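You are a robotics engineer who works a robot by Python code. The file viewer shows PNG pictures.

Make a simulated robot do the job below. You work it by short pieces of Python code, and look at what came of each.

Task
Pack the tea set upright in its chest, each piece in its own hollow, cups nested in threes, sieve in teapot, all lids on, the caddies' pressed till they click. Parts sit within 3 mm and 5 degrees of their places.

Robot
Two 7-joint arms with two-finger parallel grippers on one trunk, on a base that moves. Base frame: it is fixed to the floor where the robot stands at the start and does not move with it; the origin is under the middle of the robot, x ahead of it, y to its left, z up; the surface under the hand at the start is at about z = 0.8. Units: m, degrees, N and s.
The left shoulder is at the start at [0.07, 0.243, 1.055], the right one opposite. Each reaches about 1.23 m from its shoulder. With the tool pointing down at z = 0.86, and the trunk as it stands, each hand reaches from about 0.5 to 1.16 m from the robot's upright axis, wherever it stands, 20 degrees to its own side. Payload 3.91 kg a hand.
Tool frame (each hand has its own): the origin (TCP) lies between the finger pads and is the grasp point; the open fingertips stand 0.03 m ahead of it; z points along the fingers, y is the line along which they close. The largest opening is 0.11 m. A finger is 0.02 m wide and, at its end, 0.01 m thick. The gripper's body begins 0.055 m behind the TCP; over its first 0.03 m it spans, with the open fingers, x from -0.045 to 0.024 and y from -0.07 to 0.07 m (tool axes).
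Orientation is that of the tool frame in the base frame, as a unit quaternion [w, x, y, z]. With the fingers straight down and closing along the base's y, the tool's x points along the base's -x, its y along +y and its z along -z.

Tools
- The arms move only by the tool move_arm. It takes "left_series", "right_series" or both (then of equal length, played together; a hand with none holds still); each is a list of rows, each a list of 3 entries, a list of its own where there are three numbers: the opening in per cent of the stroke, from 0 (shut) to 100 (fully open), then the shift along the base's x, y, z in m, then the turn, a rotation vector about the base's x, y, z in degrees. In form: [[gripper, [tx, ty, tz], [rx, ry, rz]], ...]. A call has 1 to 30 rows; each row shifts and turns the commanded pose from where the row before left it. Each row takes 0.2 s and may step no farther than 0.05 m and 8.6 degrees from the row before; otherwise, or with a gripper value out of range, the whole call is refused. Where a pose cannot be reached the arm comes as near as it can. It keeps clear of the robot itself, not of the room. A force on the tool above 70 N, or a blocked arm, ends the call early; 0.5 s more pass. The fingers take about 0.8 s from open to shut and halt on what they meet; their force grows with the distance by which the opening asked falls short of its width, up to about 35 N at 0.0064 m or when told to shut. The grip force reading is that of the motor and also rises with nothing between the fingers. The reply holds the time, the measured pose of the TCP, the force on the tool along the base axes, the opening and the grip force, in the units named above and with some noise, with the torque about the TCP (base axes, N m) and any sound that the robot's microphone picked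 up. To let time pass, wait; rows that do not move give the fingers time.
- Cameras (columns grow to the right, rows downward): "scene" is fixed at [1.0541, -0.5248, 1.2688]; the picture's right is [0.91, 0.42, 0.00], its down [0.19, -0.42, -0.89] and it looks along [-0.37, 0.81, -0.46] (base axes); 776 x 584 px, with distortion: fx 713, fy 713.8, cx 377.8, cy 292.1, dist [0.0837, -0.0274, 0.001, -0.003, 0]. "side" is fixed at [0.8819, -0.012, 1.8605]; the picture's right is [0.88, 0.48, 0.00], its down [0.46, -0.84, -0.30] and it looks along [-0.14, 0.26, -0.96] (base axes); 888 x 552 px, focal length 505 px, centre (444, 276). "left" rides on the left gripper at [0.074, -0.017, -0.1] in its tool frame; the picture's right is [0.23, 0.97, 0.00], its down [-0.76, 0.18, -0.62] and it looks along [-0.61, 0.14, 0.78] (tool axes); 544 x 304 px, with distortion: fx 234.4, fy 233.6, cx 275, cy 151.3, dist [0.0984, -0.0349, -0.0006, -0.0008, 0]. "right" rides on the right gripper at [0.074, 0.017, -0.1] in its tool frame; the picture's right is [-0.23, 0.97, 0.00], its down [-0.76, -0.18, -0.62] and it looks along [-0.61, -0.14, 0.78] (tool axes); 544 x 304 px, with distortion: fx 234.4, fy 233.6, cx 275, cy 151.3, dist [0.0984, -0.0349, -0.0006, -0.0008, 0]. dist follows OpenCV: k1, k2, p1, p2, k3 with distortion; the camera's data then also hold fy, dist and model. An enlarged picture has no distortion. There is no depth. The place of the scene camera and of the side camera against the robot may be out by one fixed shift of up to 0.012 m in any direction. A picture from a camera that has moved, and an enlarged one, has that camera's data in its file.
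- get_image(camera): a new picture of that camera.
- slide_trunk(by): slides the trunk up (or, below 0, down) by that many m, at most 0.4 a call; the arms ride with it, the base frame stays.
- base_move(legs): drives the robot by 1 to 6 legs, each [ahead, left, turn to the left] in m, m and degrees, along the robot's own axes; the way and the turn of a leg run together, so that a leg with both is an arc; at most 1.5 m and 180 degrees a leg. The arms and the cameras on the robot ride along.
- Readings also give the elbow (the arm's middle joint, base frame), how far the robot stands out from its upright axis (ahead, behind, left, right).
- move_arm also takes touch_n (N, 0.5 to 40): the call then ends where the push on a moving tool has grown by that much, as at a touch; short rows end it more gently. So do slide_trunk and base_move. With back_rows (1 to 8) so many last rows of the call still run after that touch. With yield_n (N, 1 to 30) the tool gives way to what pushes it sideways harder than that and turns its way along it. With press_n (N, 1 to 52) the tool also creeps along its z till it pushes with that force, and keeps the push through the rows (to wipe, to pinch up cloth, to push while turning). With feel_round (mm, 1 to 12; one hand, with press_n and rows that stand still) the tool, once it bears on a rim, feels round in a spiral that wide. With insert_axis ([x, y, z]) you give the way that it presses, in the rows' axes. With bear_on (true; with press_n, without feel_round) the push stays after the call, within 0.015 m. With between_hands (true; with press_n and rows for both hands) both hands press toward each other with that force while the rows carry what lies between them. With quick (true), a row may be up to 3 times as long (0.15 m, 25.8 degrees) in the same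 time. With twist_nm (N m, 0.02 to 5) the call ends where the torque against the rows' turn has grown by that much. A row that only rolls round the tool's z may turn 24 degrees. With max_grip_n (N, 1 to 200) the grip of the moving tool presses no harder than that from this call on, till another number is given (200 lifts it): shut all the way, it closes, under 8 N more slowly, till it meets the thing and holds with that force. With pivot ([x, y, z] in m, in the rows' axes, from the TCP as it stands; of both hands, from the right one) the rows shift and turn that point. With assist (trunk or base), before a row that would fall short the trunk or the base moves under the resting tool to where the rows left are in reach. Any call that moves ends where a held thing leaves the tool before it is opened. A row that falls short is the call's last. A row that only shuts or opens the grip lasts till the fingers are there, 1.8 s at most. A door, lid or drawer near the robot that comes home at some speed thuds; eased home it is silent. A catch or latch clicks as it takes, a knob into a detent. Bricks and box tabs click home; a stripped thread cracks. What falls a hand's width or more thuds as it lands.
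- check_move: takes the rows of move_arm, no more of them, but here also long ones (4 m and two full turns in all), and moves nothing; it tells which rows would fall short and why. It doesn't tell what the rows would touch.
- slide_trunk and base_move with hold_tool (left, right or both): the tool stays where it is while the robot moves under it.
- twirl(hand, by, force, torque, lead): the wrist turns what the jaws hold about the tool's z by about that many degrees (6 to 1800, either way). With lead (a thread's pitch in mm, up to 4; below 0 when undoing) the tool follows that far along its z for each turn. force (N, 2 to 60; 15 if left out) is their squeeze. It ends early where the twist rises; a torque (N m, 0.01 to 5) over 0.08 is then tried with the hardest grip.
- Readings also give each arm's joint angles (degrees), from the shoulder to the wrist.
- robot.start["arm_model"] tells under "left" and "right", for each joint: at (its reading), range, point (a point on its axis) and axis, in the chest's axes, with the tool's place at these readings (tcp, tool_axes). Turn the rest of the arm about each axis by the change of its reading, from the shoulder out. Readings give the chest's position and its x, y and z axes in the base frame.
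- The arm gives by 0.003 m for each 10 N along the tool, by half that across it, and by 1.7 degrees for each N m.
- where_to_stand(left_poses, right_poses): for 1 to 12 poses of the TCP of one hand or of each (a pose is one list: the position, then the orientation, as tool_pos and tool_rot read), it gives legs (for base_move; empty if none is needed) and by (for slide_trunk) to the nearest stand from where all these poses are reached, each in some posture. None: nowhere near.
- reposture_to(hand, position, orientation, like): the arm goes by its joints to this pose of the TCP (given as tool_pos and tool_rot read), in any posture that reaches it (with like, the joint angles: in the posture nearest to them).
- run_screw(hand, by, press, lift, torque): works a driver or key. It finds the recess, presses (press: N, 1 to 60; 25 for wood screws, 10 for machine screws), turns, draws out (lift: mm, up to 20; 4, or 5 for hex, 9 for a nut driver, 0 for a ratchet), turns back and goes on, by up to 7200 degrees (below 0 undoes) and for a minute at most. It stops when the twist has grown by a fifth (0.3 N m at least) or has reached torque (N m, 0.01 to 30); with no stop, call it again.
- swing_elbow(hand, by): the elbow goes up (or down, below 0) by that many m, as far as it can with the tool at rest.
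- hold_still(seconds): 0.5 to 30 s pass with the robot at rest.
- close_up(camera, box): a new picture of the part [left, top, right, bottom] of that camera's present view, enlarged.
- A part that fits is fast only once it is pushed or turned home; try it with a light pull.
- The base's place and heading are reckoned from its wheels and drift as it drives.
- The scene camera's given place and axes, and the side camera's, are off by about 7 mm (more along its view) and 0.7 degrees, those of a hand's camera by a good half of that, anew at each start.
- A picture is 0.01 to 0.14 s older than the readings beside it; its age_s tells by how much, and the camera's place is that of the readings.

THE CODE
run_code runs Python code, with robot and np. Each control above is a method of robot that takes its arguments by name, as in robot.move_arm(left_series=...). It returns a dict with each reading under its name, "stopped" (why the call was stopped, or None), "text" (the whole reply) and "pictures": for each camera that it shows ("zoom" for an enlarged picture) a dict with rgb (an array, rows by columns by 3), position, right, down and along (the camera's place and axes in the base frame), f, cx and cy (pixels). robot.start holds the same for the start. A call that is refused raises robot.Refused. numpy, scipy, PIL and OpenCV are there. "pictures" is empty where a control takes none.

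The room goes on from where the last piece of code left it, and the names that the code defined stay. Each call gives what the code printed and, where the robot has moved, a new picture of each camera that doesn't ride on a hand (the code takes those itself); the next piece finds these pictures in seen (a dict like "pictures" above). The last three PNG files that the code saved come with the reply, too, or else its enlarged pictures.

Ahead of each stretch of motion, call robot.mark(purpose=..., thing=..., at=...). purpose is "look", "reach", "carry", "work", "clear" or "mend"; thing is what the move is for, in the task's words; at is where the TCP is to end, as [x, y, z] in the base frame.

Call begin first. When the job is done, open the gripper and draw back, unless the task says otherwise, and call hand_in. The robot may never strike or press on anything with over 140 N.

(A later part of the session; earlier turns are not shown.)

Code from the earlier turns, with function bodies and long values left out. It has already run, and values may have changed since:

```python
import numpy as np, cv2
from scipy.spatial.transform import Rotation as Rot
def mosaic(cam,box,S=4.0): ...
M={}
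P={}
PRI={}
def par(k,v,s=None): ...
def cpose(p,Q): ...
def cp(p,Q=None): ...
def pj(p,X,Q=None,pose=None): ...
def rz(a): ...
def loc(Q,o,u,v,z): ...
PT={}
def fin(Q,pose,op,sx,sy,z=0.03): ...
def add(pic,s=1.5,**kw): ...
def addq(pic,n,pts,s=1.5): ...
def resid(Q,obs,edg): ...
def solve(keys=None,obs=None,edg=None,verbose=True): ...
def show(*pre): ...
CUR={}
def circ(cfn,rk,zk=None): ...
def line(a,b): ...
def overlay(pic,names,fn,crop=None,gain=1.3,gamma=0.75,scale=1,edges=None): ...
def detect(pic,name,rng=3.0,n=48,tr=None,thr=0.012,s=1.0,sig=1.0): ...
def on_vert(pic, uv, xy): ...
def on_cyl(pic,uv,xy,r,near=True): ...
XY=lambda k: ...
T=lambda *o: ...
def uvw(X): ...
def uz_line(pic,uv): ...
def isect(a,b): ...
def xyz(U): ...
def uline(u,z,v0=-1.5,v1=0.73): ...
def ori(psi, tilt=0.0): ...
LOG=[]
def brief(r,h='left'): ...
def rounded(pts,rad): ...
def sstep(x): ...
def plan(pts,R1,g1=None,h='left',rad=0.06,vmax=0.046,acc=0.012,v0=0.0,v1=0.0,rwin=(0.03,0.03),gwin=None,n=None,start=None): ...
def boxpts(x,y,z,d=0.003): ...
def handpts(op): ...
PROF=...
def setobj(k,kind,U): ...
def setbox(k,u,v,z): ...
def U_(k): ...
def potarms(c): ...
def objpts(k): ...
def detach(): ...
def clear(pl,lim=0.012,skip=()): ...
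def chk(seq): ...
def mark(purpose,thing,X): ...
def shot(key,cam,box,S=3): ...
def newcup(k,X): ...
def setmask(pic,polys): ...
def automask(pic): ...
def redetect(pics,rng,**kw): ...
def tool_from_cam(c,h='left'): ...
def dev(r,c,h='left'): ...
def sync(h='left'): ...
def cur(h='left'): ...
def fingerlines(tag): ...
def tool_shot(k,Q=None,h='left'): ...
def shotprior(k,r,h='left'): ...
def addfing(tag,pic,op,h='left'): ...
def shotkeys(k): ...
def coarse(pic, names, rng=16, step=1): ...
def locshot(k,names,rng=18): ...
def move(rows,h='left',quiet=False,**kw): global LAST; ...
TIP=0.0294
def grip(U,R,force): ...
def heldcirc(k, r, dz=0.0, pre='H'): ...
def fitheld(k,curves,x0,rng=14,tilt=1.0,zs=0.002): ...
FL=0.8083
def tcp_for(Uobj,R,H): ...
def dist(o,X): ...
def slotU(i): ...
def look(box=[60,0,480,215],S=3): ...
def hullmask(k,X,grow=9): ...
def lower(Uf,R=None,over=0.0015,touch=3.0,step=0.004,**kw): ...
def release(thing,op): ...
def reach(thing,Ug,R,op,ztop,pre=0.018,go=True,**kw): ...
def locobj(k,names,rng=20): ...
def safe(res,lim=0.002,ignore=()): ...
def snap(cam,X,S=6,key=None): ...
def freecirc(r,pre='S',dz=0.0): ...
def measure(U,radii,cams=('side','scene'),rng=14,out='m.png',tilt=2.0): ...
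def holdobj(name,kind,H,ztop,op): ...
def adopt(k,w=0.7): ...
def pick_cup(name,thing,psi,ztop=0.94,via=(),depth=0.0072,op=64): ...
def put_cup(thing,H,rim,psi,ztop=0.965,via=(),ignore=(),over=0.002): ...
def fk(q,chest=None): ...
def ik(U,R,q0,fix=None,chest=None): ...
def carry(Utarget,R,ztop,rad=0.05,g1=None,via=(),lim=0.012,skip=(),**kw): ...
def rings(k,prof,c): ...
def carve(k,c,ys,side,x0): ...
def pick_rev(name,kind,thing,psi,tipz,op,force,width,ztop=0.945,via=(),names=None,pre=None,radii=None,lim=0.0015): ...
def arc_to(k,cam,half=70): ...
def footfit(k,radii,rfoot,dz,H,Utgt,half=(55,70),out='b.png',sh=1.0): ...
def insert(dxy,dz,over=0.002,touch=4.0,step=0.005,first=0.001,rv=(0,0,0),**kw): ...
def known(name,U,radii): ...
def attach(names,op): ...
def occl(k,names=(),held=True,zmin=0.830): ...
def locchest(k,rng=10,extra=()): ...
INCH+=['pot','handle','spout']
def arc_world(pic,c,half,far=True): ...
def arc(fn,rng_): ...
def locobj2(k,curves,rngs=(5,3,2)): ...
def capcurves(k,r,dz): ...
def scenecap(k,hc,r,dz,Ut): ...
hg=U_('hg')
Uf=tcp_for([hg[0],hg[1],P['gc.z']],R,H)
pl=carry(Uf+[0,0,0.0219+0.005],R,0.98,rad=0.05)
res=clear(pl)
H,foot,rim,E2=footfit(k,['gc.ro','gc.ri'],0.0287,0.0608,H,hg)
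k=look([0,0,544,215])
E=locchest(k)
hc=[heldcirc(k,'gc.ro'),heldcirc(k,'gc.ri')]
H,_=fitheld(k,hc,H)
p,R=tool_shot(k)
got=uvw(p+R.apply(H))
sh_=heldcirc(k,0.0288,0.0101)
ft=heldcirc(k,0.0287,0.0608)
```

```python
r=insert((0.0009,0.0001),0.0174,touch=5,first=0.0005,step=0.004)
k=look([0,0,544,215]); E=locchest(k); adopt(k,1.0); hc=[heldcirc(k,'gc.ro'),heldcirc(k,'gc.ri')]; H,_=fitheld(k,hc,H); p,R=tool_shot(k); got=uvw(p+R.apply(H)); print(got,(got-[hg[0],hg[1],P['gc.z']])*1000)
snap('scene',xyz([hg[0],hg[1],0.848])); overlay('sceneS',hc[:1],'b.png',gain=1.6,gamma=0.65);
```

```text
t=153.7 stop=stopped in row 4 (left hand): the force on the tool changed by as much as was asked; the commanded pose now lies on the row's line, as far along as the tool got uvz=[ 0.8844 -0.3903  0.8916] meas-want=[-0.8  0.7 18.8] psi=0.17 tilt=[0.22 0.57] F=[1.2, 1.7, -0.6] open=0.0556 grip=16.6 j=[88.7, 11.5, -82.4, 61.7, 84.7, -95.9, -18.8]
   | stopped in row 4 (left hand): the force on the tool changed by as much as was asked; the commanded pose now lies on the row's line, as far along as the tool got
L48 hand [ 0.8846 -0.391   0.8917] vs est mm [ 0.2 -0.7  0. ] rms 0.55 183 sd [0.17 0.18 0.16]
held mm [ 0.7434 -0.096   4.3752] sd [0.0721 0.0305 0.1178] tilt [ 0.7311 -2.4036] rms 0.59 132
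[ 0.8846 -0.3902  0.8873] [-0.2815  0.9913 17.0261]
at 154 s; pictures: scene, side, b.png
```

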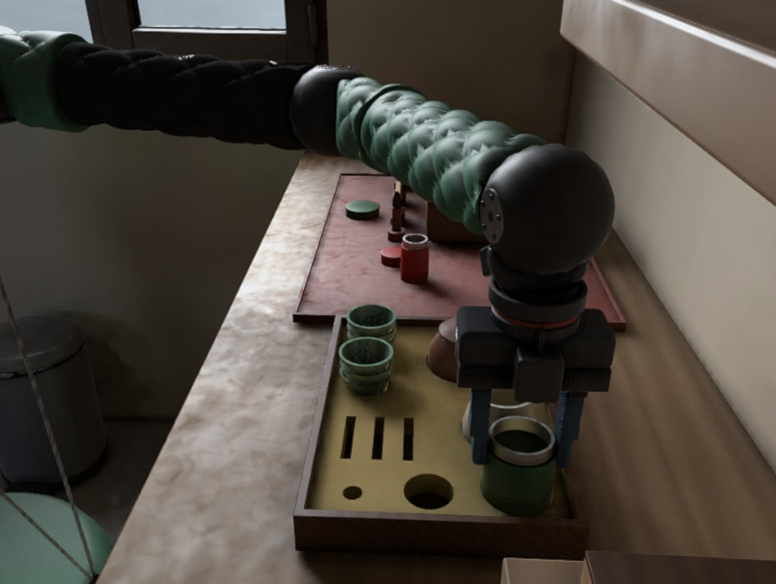

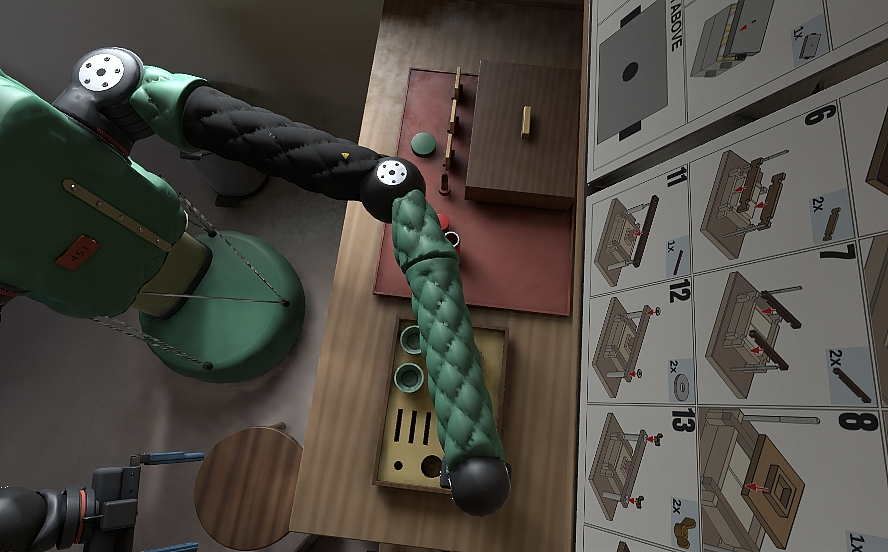

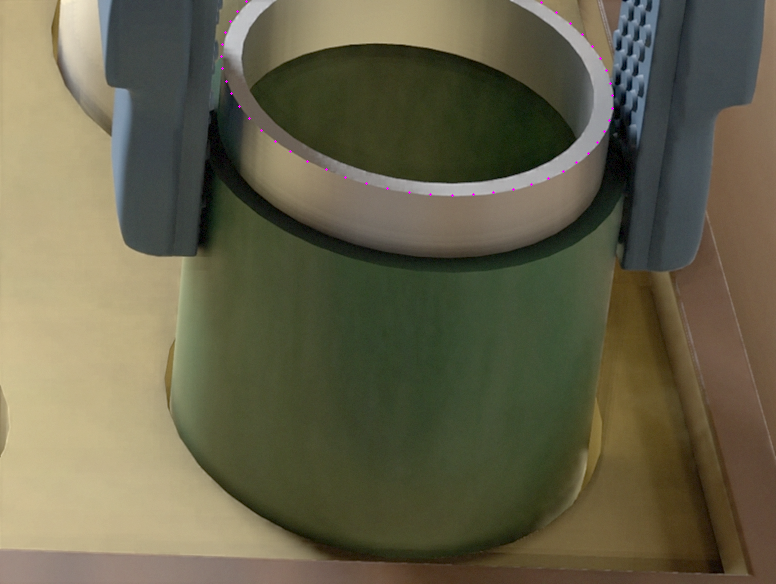

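```python
def silh(k,cam,r,d0,d1,s,pre='H'):
    # outline of a held cylinder as seen from a camera
    def fn(Q,t):
        p,R=tool_shot(k,Q); Rh=R*Rot.from_rotvec([Q[pre+'.r0'],Q[pre+'.r1'],0]); c=p+R.apply([Q[pre+'.x'],Q[pre+'.y'],Q[pre+'.z']])
        e=Rh.inv().apply(cpose(M[cam],Q)[0]-c); a=np.arctan2(e[1],e[0])+s*np.arccos(r/np.hypot(e[0],e[1]))
        return c+Rh.apply(np.stack([np.full(len(t),r*np.cos(a)),np.full(len(t),r*np.sin(a)),d0+(d1-d0)*t],1))
    fn.closed=False; return fn
def cylfit(k,ks,hc,r,dsh,dft,dvis):
    for r_ in (4,3,2):
        E=[e for n in hc for e in [detect(k,n,2,n=72)] if e]
        E+=[e for e in [detect(k,heldcirc(k,r,dft),r_,n=30,tr=arc_to(k,k,35)),detect(k,heldcirc(k,r,dsh),r_,n=30,tr=arc_to(k,k,55)),detect(ks,heldcirc(k,r,dsh),r_,n=30,tr=arc_to(k,ks,55),s=1.5)]+[detect(ks,silh(k,ks,r,0.028,dvis,s),r_,n=20,s=1.5) for s in (1,-1)] if e]
        solve(['H.x','H.y','H.z','H.r0','H.r1'],[],E,False)
    H=np.array([P['H.'+a] for a in 'xyz']); p,R=tool_shot(k); Rh=R*Rot.from_rotvec([P['H.r0'],P['H.r1'],0]); rim=p+R.apply(H); ax=Rh.apply([0,0,1.0])
    print([(resid(P,[],[e]).mean().round(1),resid(P,[],[e]).std().round(1)) for e in E]); return H,uvw(rim),uvw(ax),E
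PRI['H.r0']=(0,np.radians(3));PRI['H.r1']=(0,np.radians(3))
H,rim,ax,E=cylfit(k,'sceneS',hc,0.0287,0.0101,0.0608,0.054)
foot=rim+ax*0.0608; print('rim',(rim-hg)*1000,'foot',(foot-hg)*1000,'axis deg',np.degrees(ax[:2]))
overlay(k,['hg',heldcirc(k,0.0287,0.0608)],'a.png',(600,80,1000,330),gain=1.5,gamma=0.6,scale=3,edges=E);overlay('sceneS',['hg'],'b.png',gain=1.6,gamma=0.65,scale=1.4,edges=E);
```

```text
[(np.float64(0.4), np.float64(0.6)), (np.float64(-0.5), np.float64(0.3)), (np.float64(-0.1), np.float64(0.5)), (np.float64(-0.6), np.float64(0.3)), (np.float64(-0.1), np.float64(0.4)), (np.float64(-0.0), np.float64(0.6)), (np.float64(-0.8), np.float64(0.7))]
rim [-0.2428  0.9127 56.8809] foot [-0.5036 -1.2306 -3.8807] axis deg [-0.2458 -2.0198]
at 154 s; pictures: a.png, b.png
```

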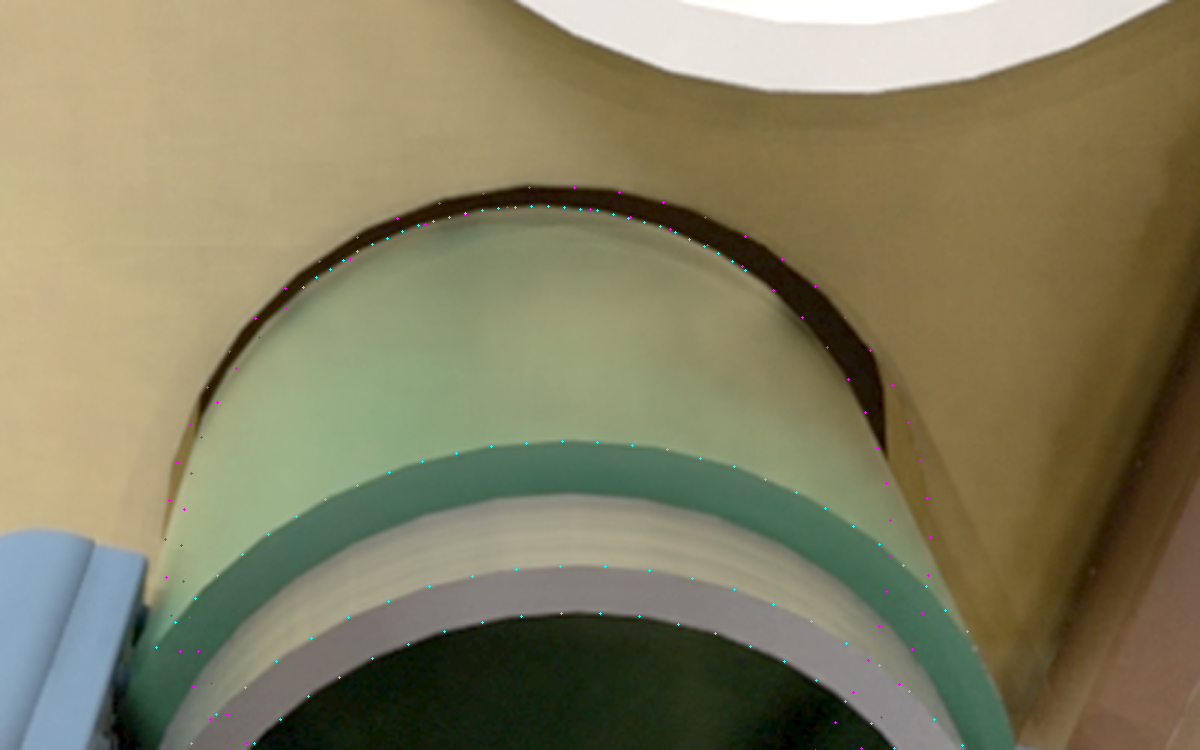

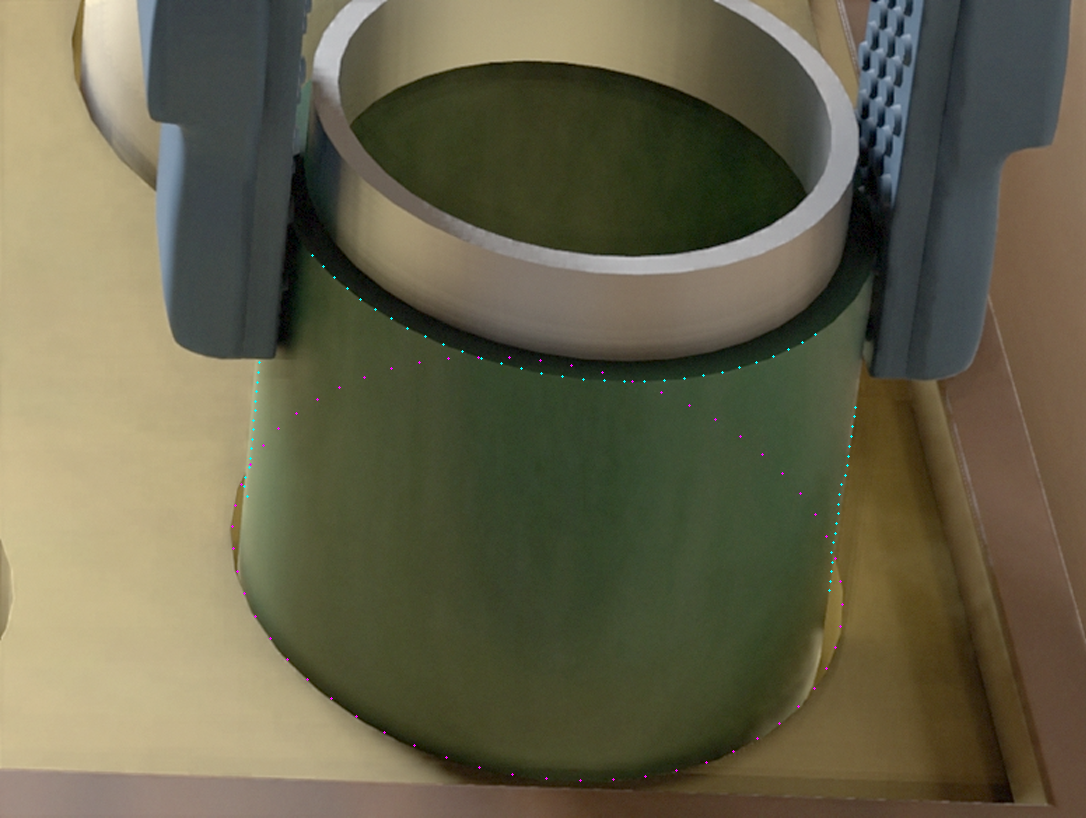

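```python
def realign(foot,ax,target):
    p,R=cur(); w=np.cross(xyz(ax),[0,0,-1.0]); Rr=Rot.from_rotvec(w); return xyz(target)-Rr.apply(xyz(foot)-p)-p,np.degrees(w)
d,w=realign(foot,ax,np.array([hg[0]+0.0001,hg[1]+0.0002,foot[2]+0.0015])); print(uvw(d),w)
mark('mend','green caddy',cur()[0]+d)
r=move([[0,[float(x) for x in d/2],[float(x) for x in w/2]]]*2,touch_n=8)
k=look([0,0,544,215]); E=locchest(k); adopt(k,1.0); hc=[heldcirc(k,'gc.ro'),heldcirc(k,'gc.ri')]; H,_=fitheld(k,hc,H,tilt=3); snap('scene',xyz([hg[0],hg[1],0.848]))
H,rim,ax,E=cylfit(k,'sceneS',hc,0.0287,0.0101,0.0608,0.054)
foot=rim+ax*0.0608; print('rim',(rim-hg)*1000,'foot',(foot-hg)*1000,'axis deg',np.degrees(ax[:2]))
overlay('sceneS',['hg'],'b.png',gain=1.6,gamma=0.65,edges=E);
```

```text
[ 0.0003 -0.0009  0.0015] [1.9711 0.5047 0.    ]
t=154.5 stop=None uvz=[ 0.8847 -0.392   0.893 ] meas-want=[-1.  -0.7 -0.7] psi=0.31 tilt=[0.37 2.17] F=[0.3, 1.5, -0.9] open=0.0556 grip=16.5 j=[89.1, 10.8, -82.9, 60.8, 84.4, -97.1, -18.9]
L49 hand [ 0.8841 -0.3924  0.8927] vs est mm [-0.6 -0.3 -0.2] rms 0.5 169 sd [0.18 0.19 0.17]
held mm [ 0.7138 -0.0958  4.4064] sd [0.0737 0.0311 0.1211] tilt [ 0.7536 -2.4171] rms 0.6 128
[(np.float64(0.5), np.float64(0.6)), (np.float64(-0.4), np.float64(0.4)), (np.float64(-0.2), np.float64(0.6)), (np.float64(-0.5), np.float64(0.2)), (np.float64(-0.0), np.float64(0.4)), (np.float64(-0.1), np.float64(0.6)), (np.float64(-0.8), np.float64(0.7))]
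rim [-0.8062 -0.3376 58.0229] foot [-0.7991 -0.7106 -2.776 ] axis deg [ 0.0068 -0.3515]
at 154 s; pictures: scene, side, b.png
```

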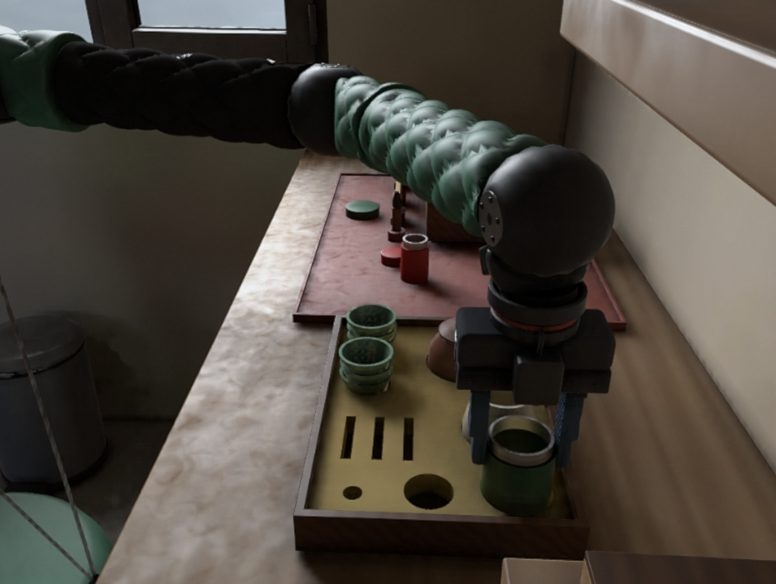

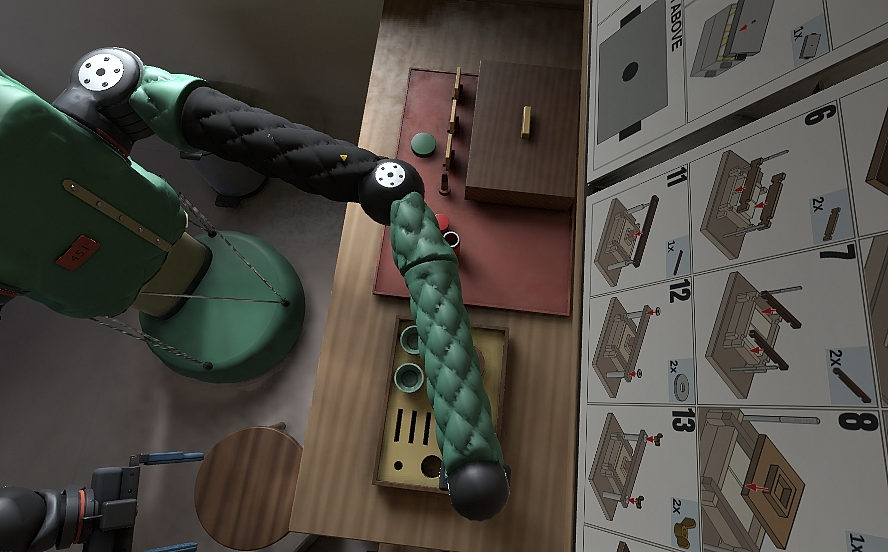

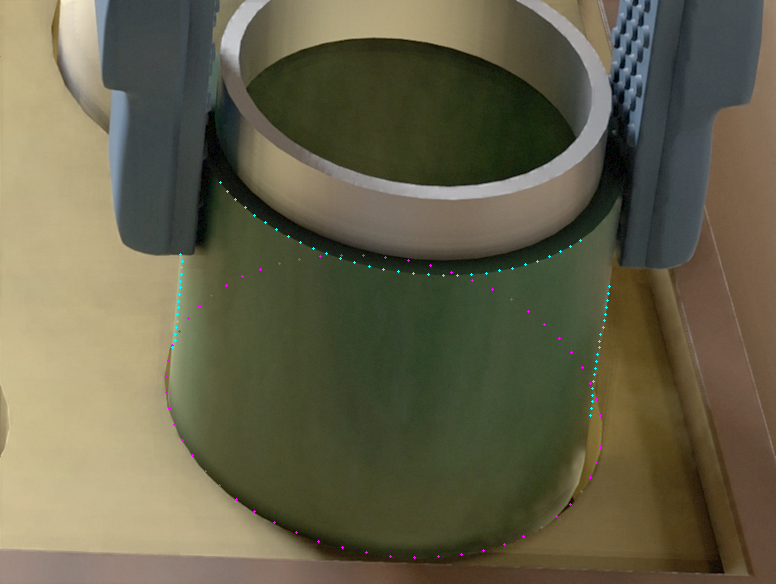

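```python
mark('carry','green caddy',cur()[0]-[0,0,0.018])
g=0; d=xyz([0.0011,0.0014,0])
r=move([[g,[float(d[0]),float(d[1]),0],[0,0,0]],[g,[0,0,-0.001],[0,0,0]]]+[[g,[0,0,-0.0038],[0,0,0]]]*5,touch_n=6)
k=look([0,0,544,215]); E=locchest(k); adopt(k,1.0); hc=[heldcirc(k,'gc.ro'),heldcirc(k,'gc.ri')]; H,_=fitheld(k,hc,H,tilt=3); p,R=tool_shot(k); got=uvw(p+R.apply(H)); print(got,(got-[hg[0],hg[1],P['gc.z']])*1000)
snap('scene',xyz([hg[0],hg[1],0.848])); overlay('sceneS',hc[:1],'b.png',gain=1.6,gamma=0.65);
```

```text
t=156.6 stop=stopped in row 7 (left hand): the force on the tool changed by as much as was asked; the commanded pose now lies on the row's line, as far along as the tool got uvz=[ 0.8857 -0.3904  0.8754] meas-want=[0.5 0.6 2.6] psi=0.20 tilt=[0.27 2.06] F=[0.2, -0.1, 0.4] open=0.0556 grip=16.7 j=[87.9, 11.0, -82.9, 60.9, 83.7, -96.2, -19.1]
   | stopped in row 7 (left hand): the force on the tool changed by as much as was asked; the commanded pose now lies on the row's line, as far along as the tool got
L50 hand [ 0.8857 -0.3903  0.8748] vs est mm [-0.   0.  -0.5] rms 0.59 176 sd [0.14 0.16 0.15]
held mm [ 0.6679 -0.1239  4.33  ] sd [0.0735 0.031  0.1205] tilt [ 0.6442 -2.2248] rms 0.63 129
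[ 0.8855 -0.3895  0.8705] [0.709  1.6698 0.2666]
at 157 s; pictures: scene, side, b.png
```

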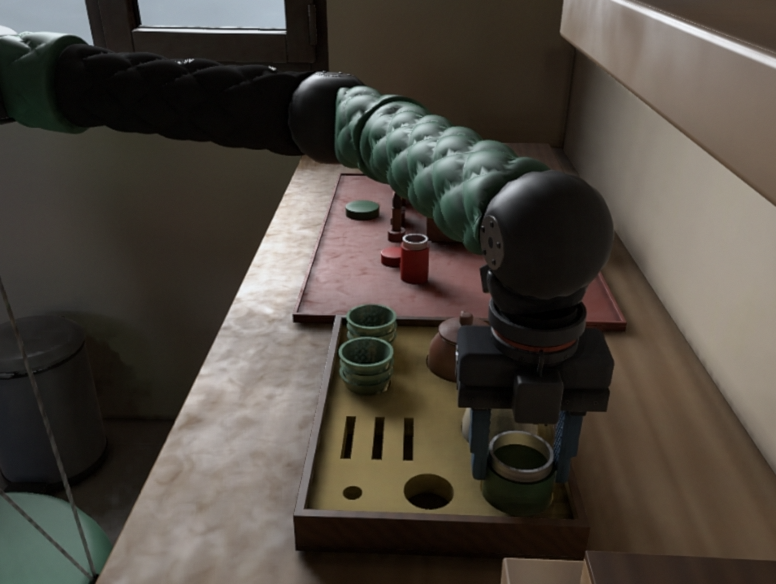

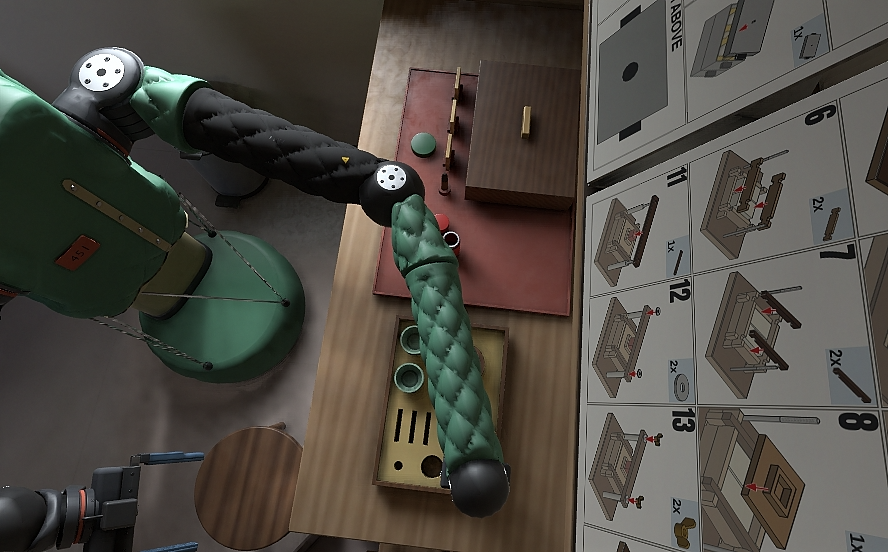

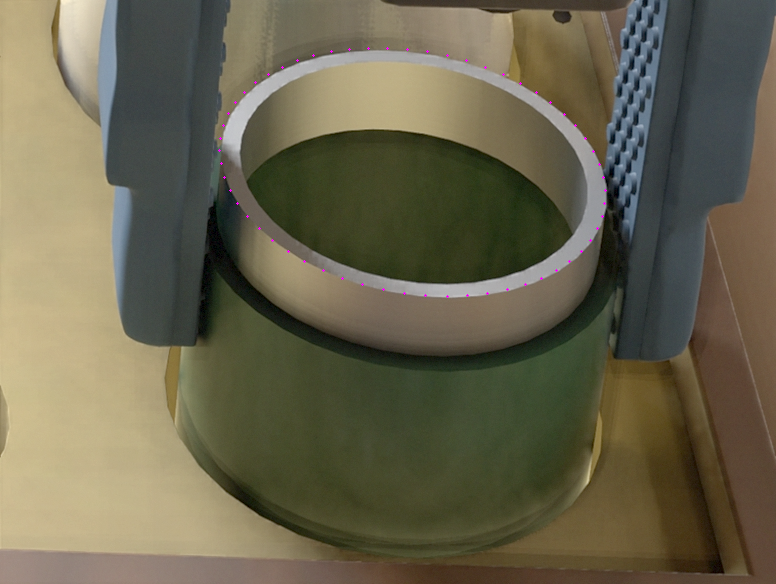

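```python
release('green caddy',61); setobj('gc','gc',[got[0],got[1],FL]); INCH.append('gc')
for nm,r_ in (('gl',0.0289),('rl',0.0199)):
    PROF[nm]=[(0,r_),(0.015,r_)]; setobj(nm,nm,[*U_(nm)[:2],FL]); par(nm+'.zb',FL+0.0003); CUR[nm+'b']=circ(PT[nm],nm+'.r',nm+'.zb')
def pick_lid(nm,thing,psi,op,force,ztop=0.955,via=()):
    c=U_(nm); Ug=np.array([c[0],c[1],0.8125+TIP]); X=PT[nm](P)
    pl=reach(thing,Ug,ori(psi),op,ztop,pre=0.021,go=False,rad=0.05,via=via); safe(clear(pl),0.0015)
    mark('reach',thing,xyz(Ug)); move(pl['rows'])
    k=look([110,10,410,210]); E,ok=locobj2(k,[arc(CUR[nm+'t'],arc_world(k,X,100)),arc(CUR[nm+'b'],arc_world(k,X,60,False))]); overlay(k,[nm+'t'],'a.png',gain=1.2,gamma=0.8,edges=E); assert ok
    adopt(k); r=grip(Ug,ori(psi),force)
    k=look([110,10,410,210]); hc=capcurves(k,nm+'.r',0.015); H,E=fitheld(k,hc,[0,0,Ug[2]-c[2]],tilt=0.5); overlay(k,[heldcirc(k,nm+'.r')],'b.png',gain=1.2,gamma=0.8,edges=E)
    holdobj(nm,nm,H,0.015,2*P[nm+'.r']); return H
H=pick_lid('gl','green caddy lid',10,62,30)
gcU=measure([got[0],got[1],P['gc.z']],['gc.ro','gc.ri']); print((gcU-hg)*1000)
```

```text
t=157.5 stop=None uvz=[ 0.8858 -0.3902  0.8747] meas-want=[ 0.5  0.7 -0.7] psi=0.17 tilt=[0.24 2.1 ] F=[-0.1, -0.9, -0.2] open=0.0677 grip=0.1 j=[87.9, 10.9, -82.9, 60.7, 83.7, -96.3, -19.2]
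23 rows; near: hand-gc 4.5@1, hand-wE 6.0@1, hand-co1 6.7@22, hand-gl 10.9@23
t=163.1 stop=None uvz=[0.7034 0.2957 0.8628] meas-want=[ 0.3  0.7 -0.5] psi=9.93 tilt=[ 0.14 -0.01] F=[0.2, -0.7, 0.1] open=0.0677 grip=0.0 j=[76.5, 89.7, -75.5, 124.3, 90.3, -90.5, -24.3]
L51 hand [0.7033 0.2949 0.8629] vs est mm [-0.1 -0.8  0.1] rms [np.float64(0.34), np.float64(0.26)] 72
4 rows; near: hand-tray 3.2@4
t=165.2 stop=None uvz=[0.7032 0.2959 0.842 ] meas-want=[-0.4  1.5  0.4] psi=9.87 tilt=[-0.13 -0.13] F=[-0.6, 0.1, 0.1] open=0.0574 grip=27.7 j=[74.9, 89.7, -76.4, 124.1, 89.1, -88.6, -24.4]
held mm [ 0.1211 -0.4343 18.6376] sd [0.0454 0.0702 0.1307] tilt [-0.6663  0.1234] rms 0.32 130
measured [ 0.8853 -0.3901  0.8702] off mm [-0.3 -0.6 -0.1] tilt [0.1 0. ] rms 0.53 288
[ 0.4524  1.0454 39.9652]
at 165 s; pictures: scene, side, a.png, b.png, m.png
```

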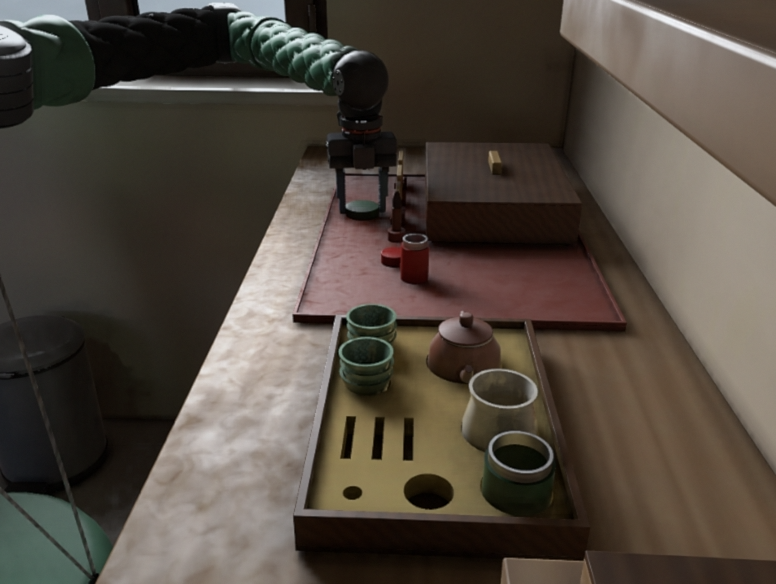

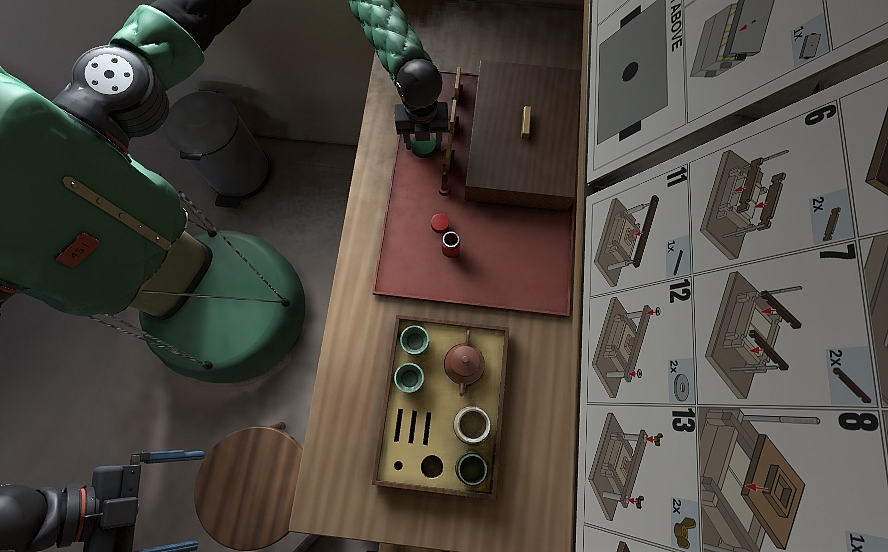

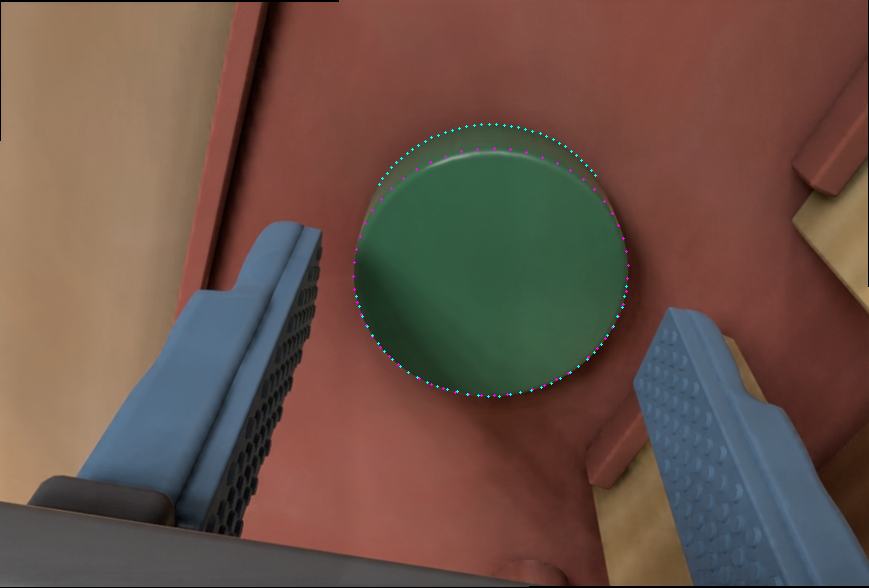

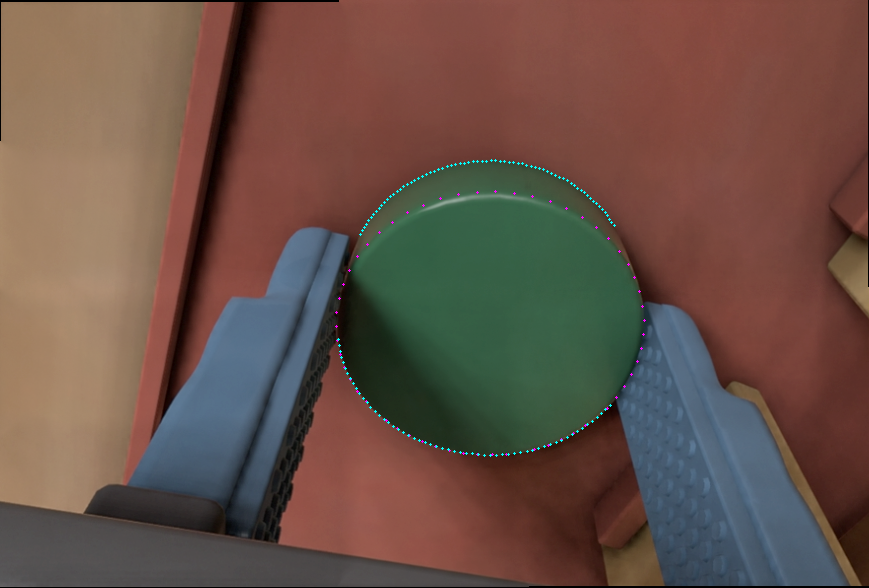

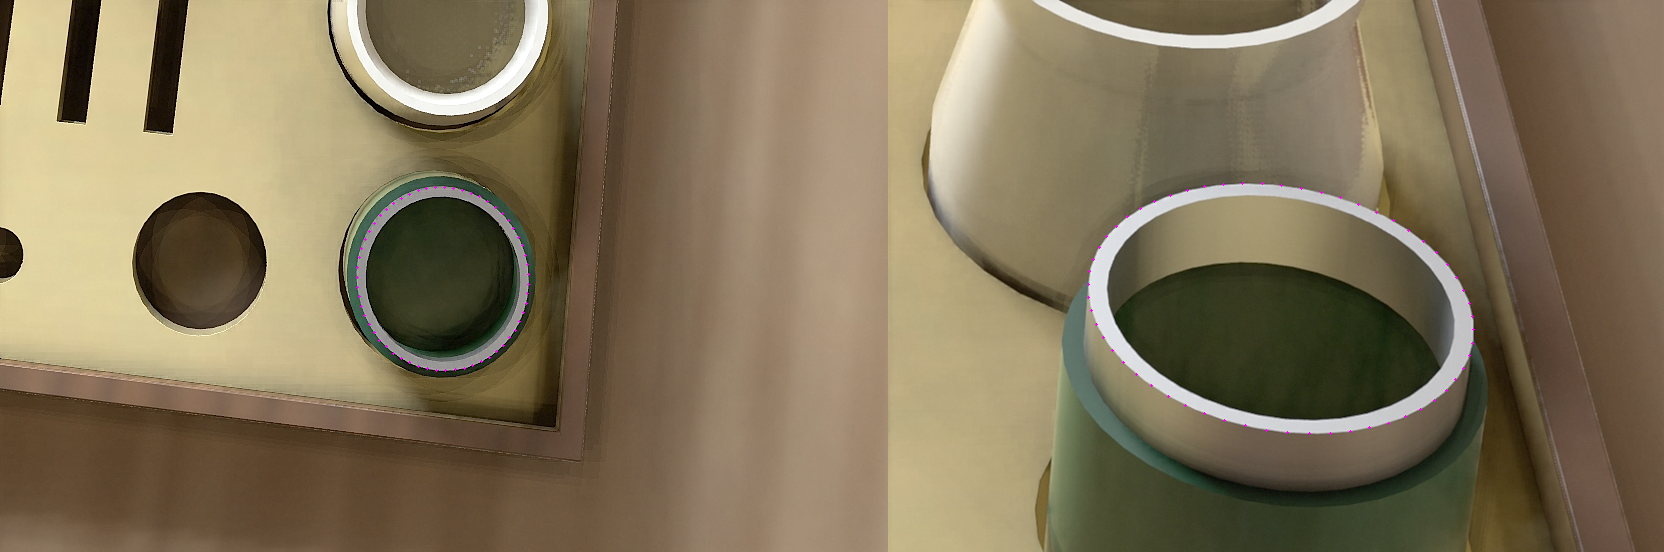

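```python
setobj('gc','gc',[gcU[0],gcU[1],FL])
def capfit(k,nm,H,cadU,rb,rn):
    # lid (held) and caddy (standing), each seen from the hand and from the scene camera
    ks=snap('scene',xyz([cadU[0],cadU[1],0.868])); X=xyz(cadU); hc=capcurves(k,nm+'.r',0.015); H,_=fitheld(k,hc,H,tilt=0.7)
    near=arc_to(k,ks,55); a=(near[0][0]+near[0][1])/2+np.pi
    sc=[arc(heldcirc(k,nm+'.r',0.015),near),arc(heldcirc(k,nm+'.r'),[(a-0.9,a+0.9)])]
    for a_,v in zip('xyz',X): par('S.'+a_,v,0.0005 if a_!='z' else 0.00005)
    par('S.r0',0,1e-4);par('S.r1',0,1e-4); sh=freecirc(rb,dz=-0.0101); nb=freecirc(rn,dz=-0.0101)
    for r_ in (5,3,2):
        E=[e for n in hc for e in [detect(k,n,2,n=60)] if e]+[e for n in sc for e in [detect(ks,n,r_,n=30,s=1.5)] if e]
        E+=[e for e in [detect(k,sh,r_,n=40,tr=arc_world(k,X,50,False)),detect(ks,sh,r_,n=30,tr=arc_world(ks,X,60,False),s=1.5),detect(ks,nb,r_,n=30,tr=arc_world(ks,X,55,False),s=1.5)] if e]
        solve(['H.x','H.y','H.z','H.r0','H.r1','S.x','S.y'],[],E,False)
    H=np.array([P['H.'+a] for a in 'xyz']); p,R=tool_shot(k); ax=(R*Rot.from_rotvec([P['H.r0'],P['H.r1'],0])).apply([0,0,1.0]); bot=uvw(p+R.apply(H)+ax*0.015); cad=uvw([P['S.'+a] for a in 'xyz'])
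    print('H',H*1000,'axis deg',np.degrees(uvw(ax)[:2]),'lid bottom - neck top mm',(bot-cad)*1000,'caddy moved',(cad-cadU)*1000,[(float(resid(P,[],[e]).mean().round(1)),float(resid(P,[],[e]).std().round(1))) for e in E])
    overlay(ks,[],'b.png',gain=1.6,gamma=0.65,edges=E,scale=1.3); overlay(k,[],'a.png',(500,50,1100,560),gain=1.3,gamma=0.7,edges=E,scale=1.5)
    return H,bot,cad,uvw(ax)
R=ori(0); Uf=tcp_for(gcU+[0,0,0.005],R,H)
pl=carry(Uf+[0,0,0.013],R,0.958,rad=0.04); safe(clear(pl),0.0015,ignore=('tray',))
mark('carry','green caddy lid',xyz(Uf)); move(pl['rows'])
k=look([0,0,544,215]); E=locchest(k); adopt(k,1.0)
H,bot,cad,ax=capfit(k,'gl',H,gcU,0.0288,0.0259)
```

```text
23 rows; near: hand-co1 11.8@1, hand-cos1 10.4@1, hand-tray 5.5@1, held-tray 1.9@1, hand-gc 7.0@23, held-gc 4.0@23
t=170.8 stop=None uvz=[ 0.8855 -0.3901  0.9069] meas-want=[-1.   0.7  0.3] psi=0.07 tilt=[0.06 0.15] F=[0.2, 0.5, 0.3] open=0.0574 grip=27.2 j=[89.2, 11.6, -81.2, 61.6, 84.8, -96.9, -19.0]
L53 hand [ 0.8851 -0.3896  0.907 ] vs est mm [-0.4  0.4  0.1] rms 0.54 171 sd [0.19 0.2  0.19]
held mm [ 0.5365 -0.462  19.1009] sd [0.0529 0.0852 0.1376] tilt [-0.3563 -2.0395] rms 0.76 129
H [ 0.5357 -0.402  18.7779] axis deg [-0.0078 -1.1245] lid bottom - neck top mm [-0.5324  0.6703  3.0744] caddy moved [-0.0392  0.1102  0.    ] [(0.0, 0.4), (0.1, 1.0), (-0.0, 0.3), (0.2, 0.2), (0.4, 0.3), (-0.0, 0.3)]
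at 171 s; pictures: scene, side, b.png, a.png
```

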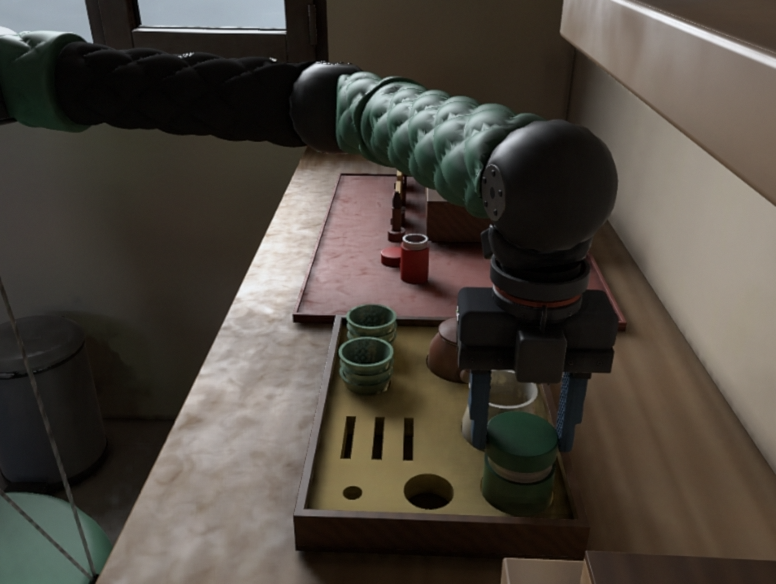

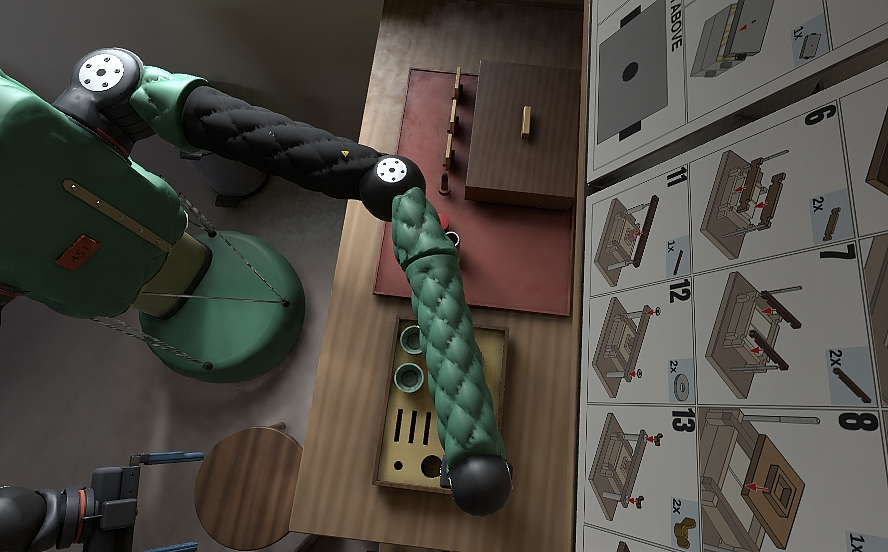

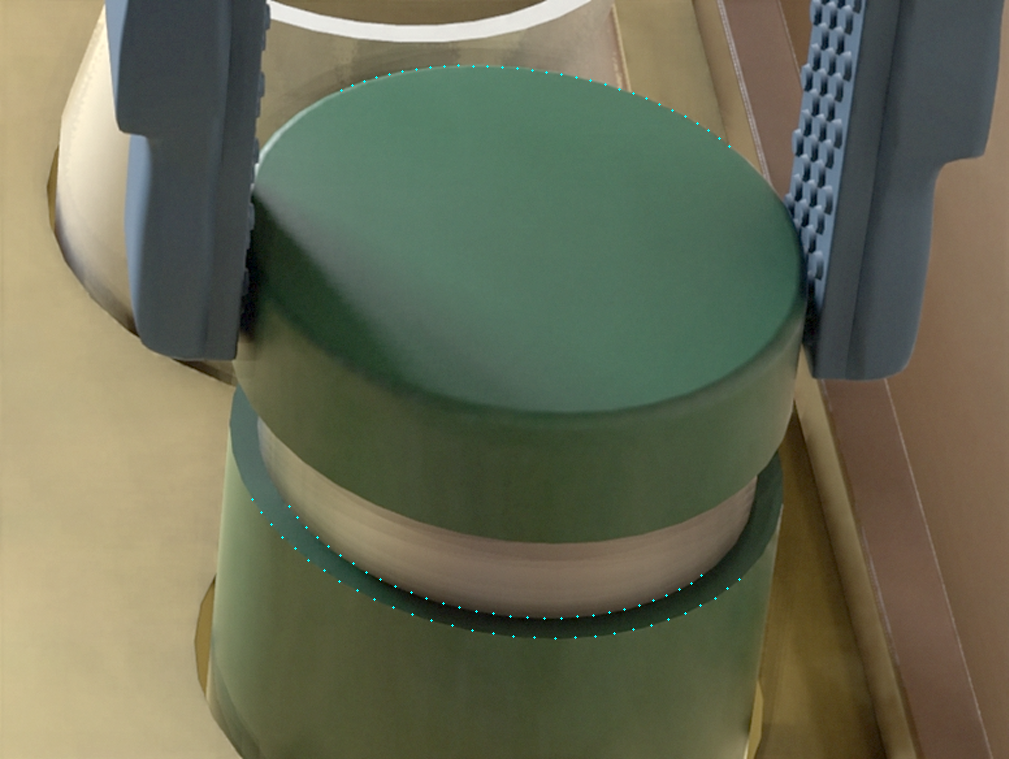

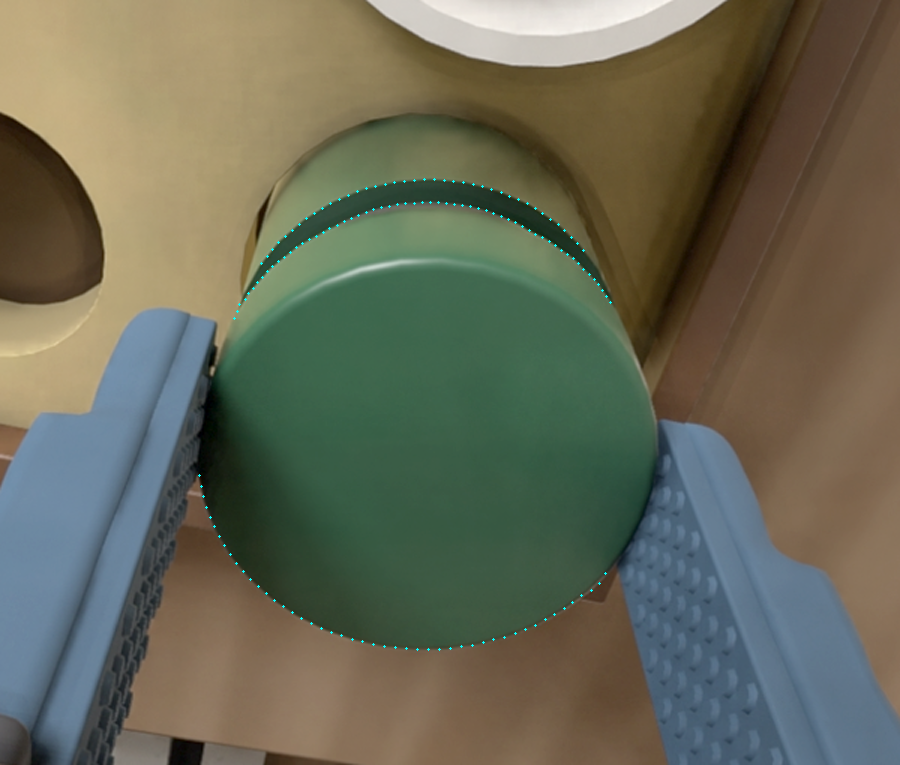

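```python
def heldcirc(k,r,dz=0.0,pre='H'):
    def fn(Q,t):
        p,R=tool_shot(k,Q); rr=Q[r] if isinstance(r,str) else r; d=Q[dz] if isinstance(dz,str) else dz
        Rh=Rot.from_rotvec([Q[pre+'.r0'],Q[pre+'.r1'],0])
        return p+R.apply(Rh.apply(np.stack([rr*np.cos(t),rr*np.sin(t),np.full(len(t),d)],1))+[Q[pre+'.x'],Q[pre+'.y'],Q[pre+'.z']])
    fn.closed=True; return fn
P.update({'H.x':0.00012,'H.y':-0.0004,'H.z':0.01864,'H.r0':0,'H.r1':0}); par('cap.h',0.015)
overlay('sceneS',[heldcirc(k,'gl.r'),heldcirc(k,'gl.r','cap.h')],'b.png',gain=1.6,gamma=0.65,scale=1.5); overlay(k,[heldcirc(k,'gl.r'),heldcirc(k,'gl.r','cap.h')],'a.png',(600,120,960,520),gain=1.3,gamma=0.7,scale=2.5);
```

```text
at 171 s; pictures: b.png, a.png
```

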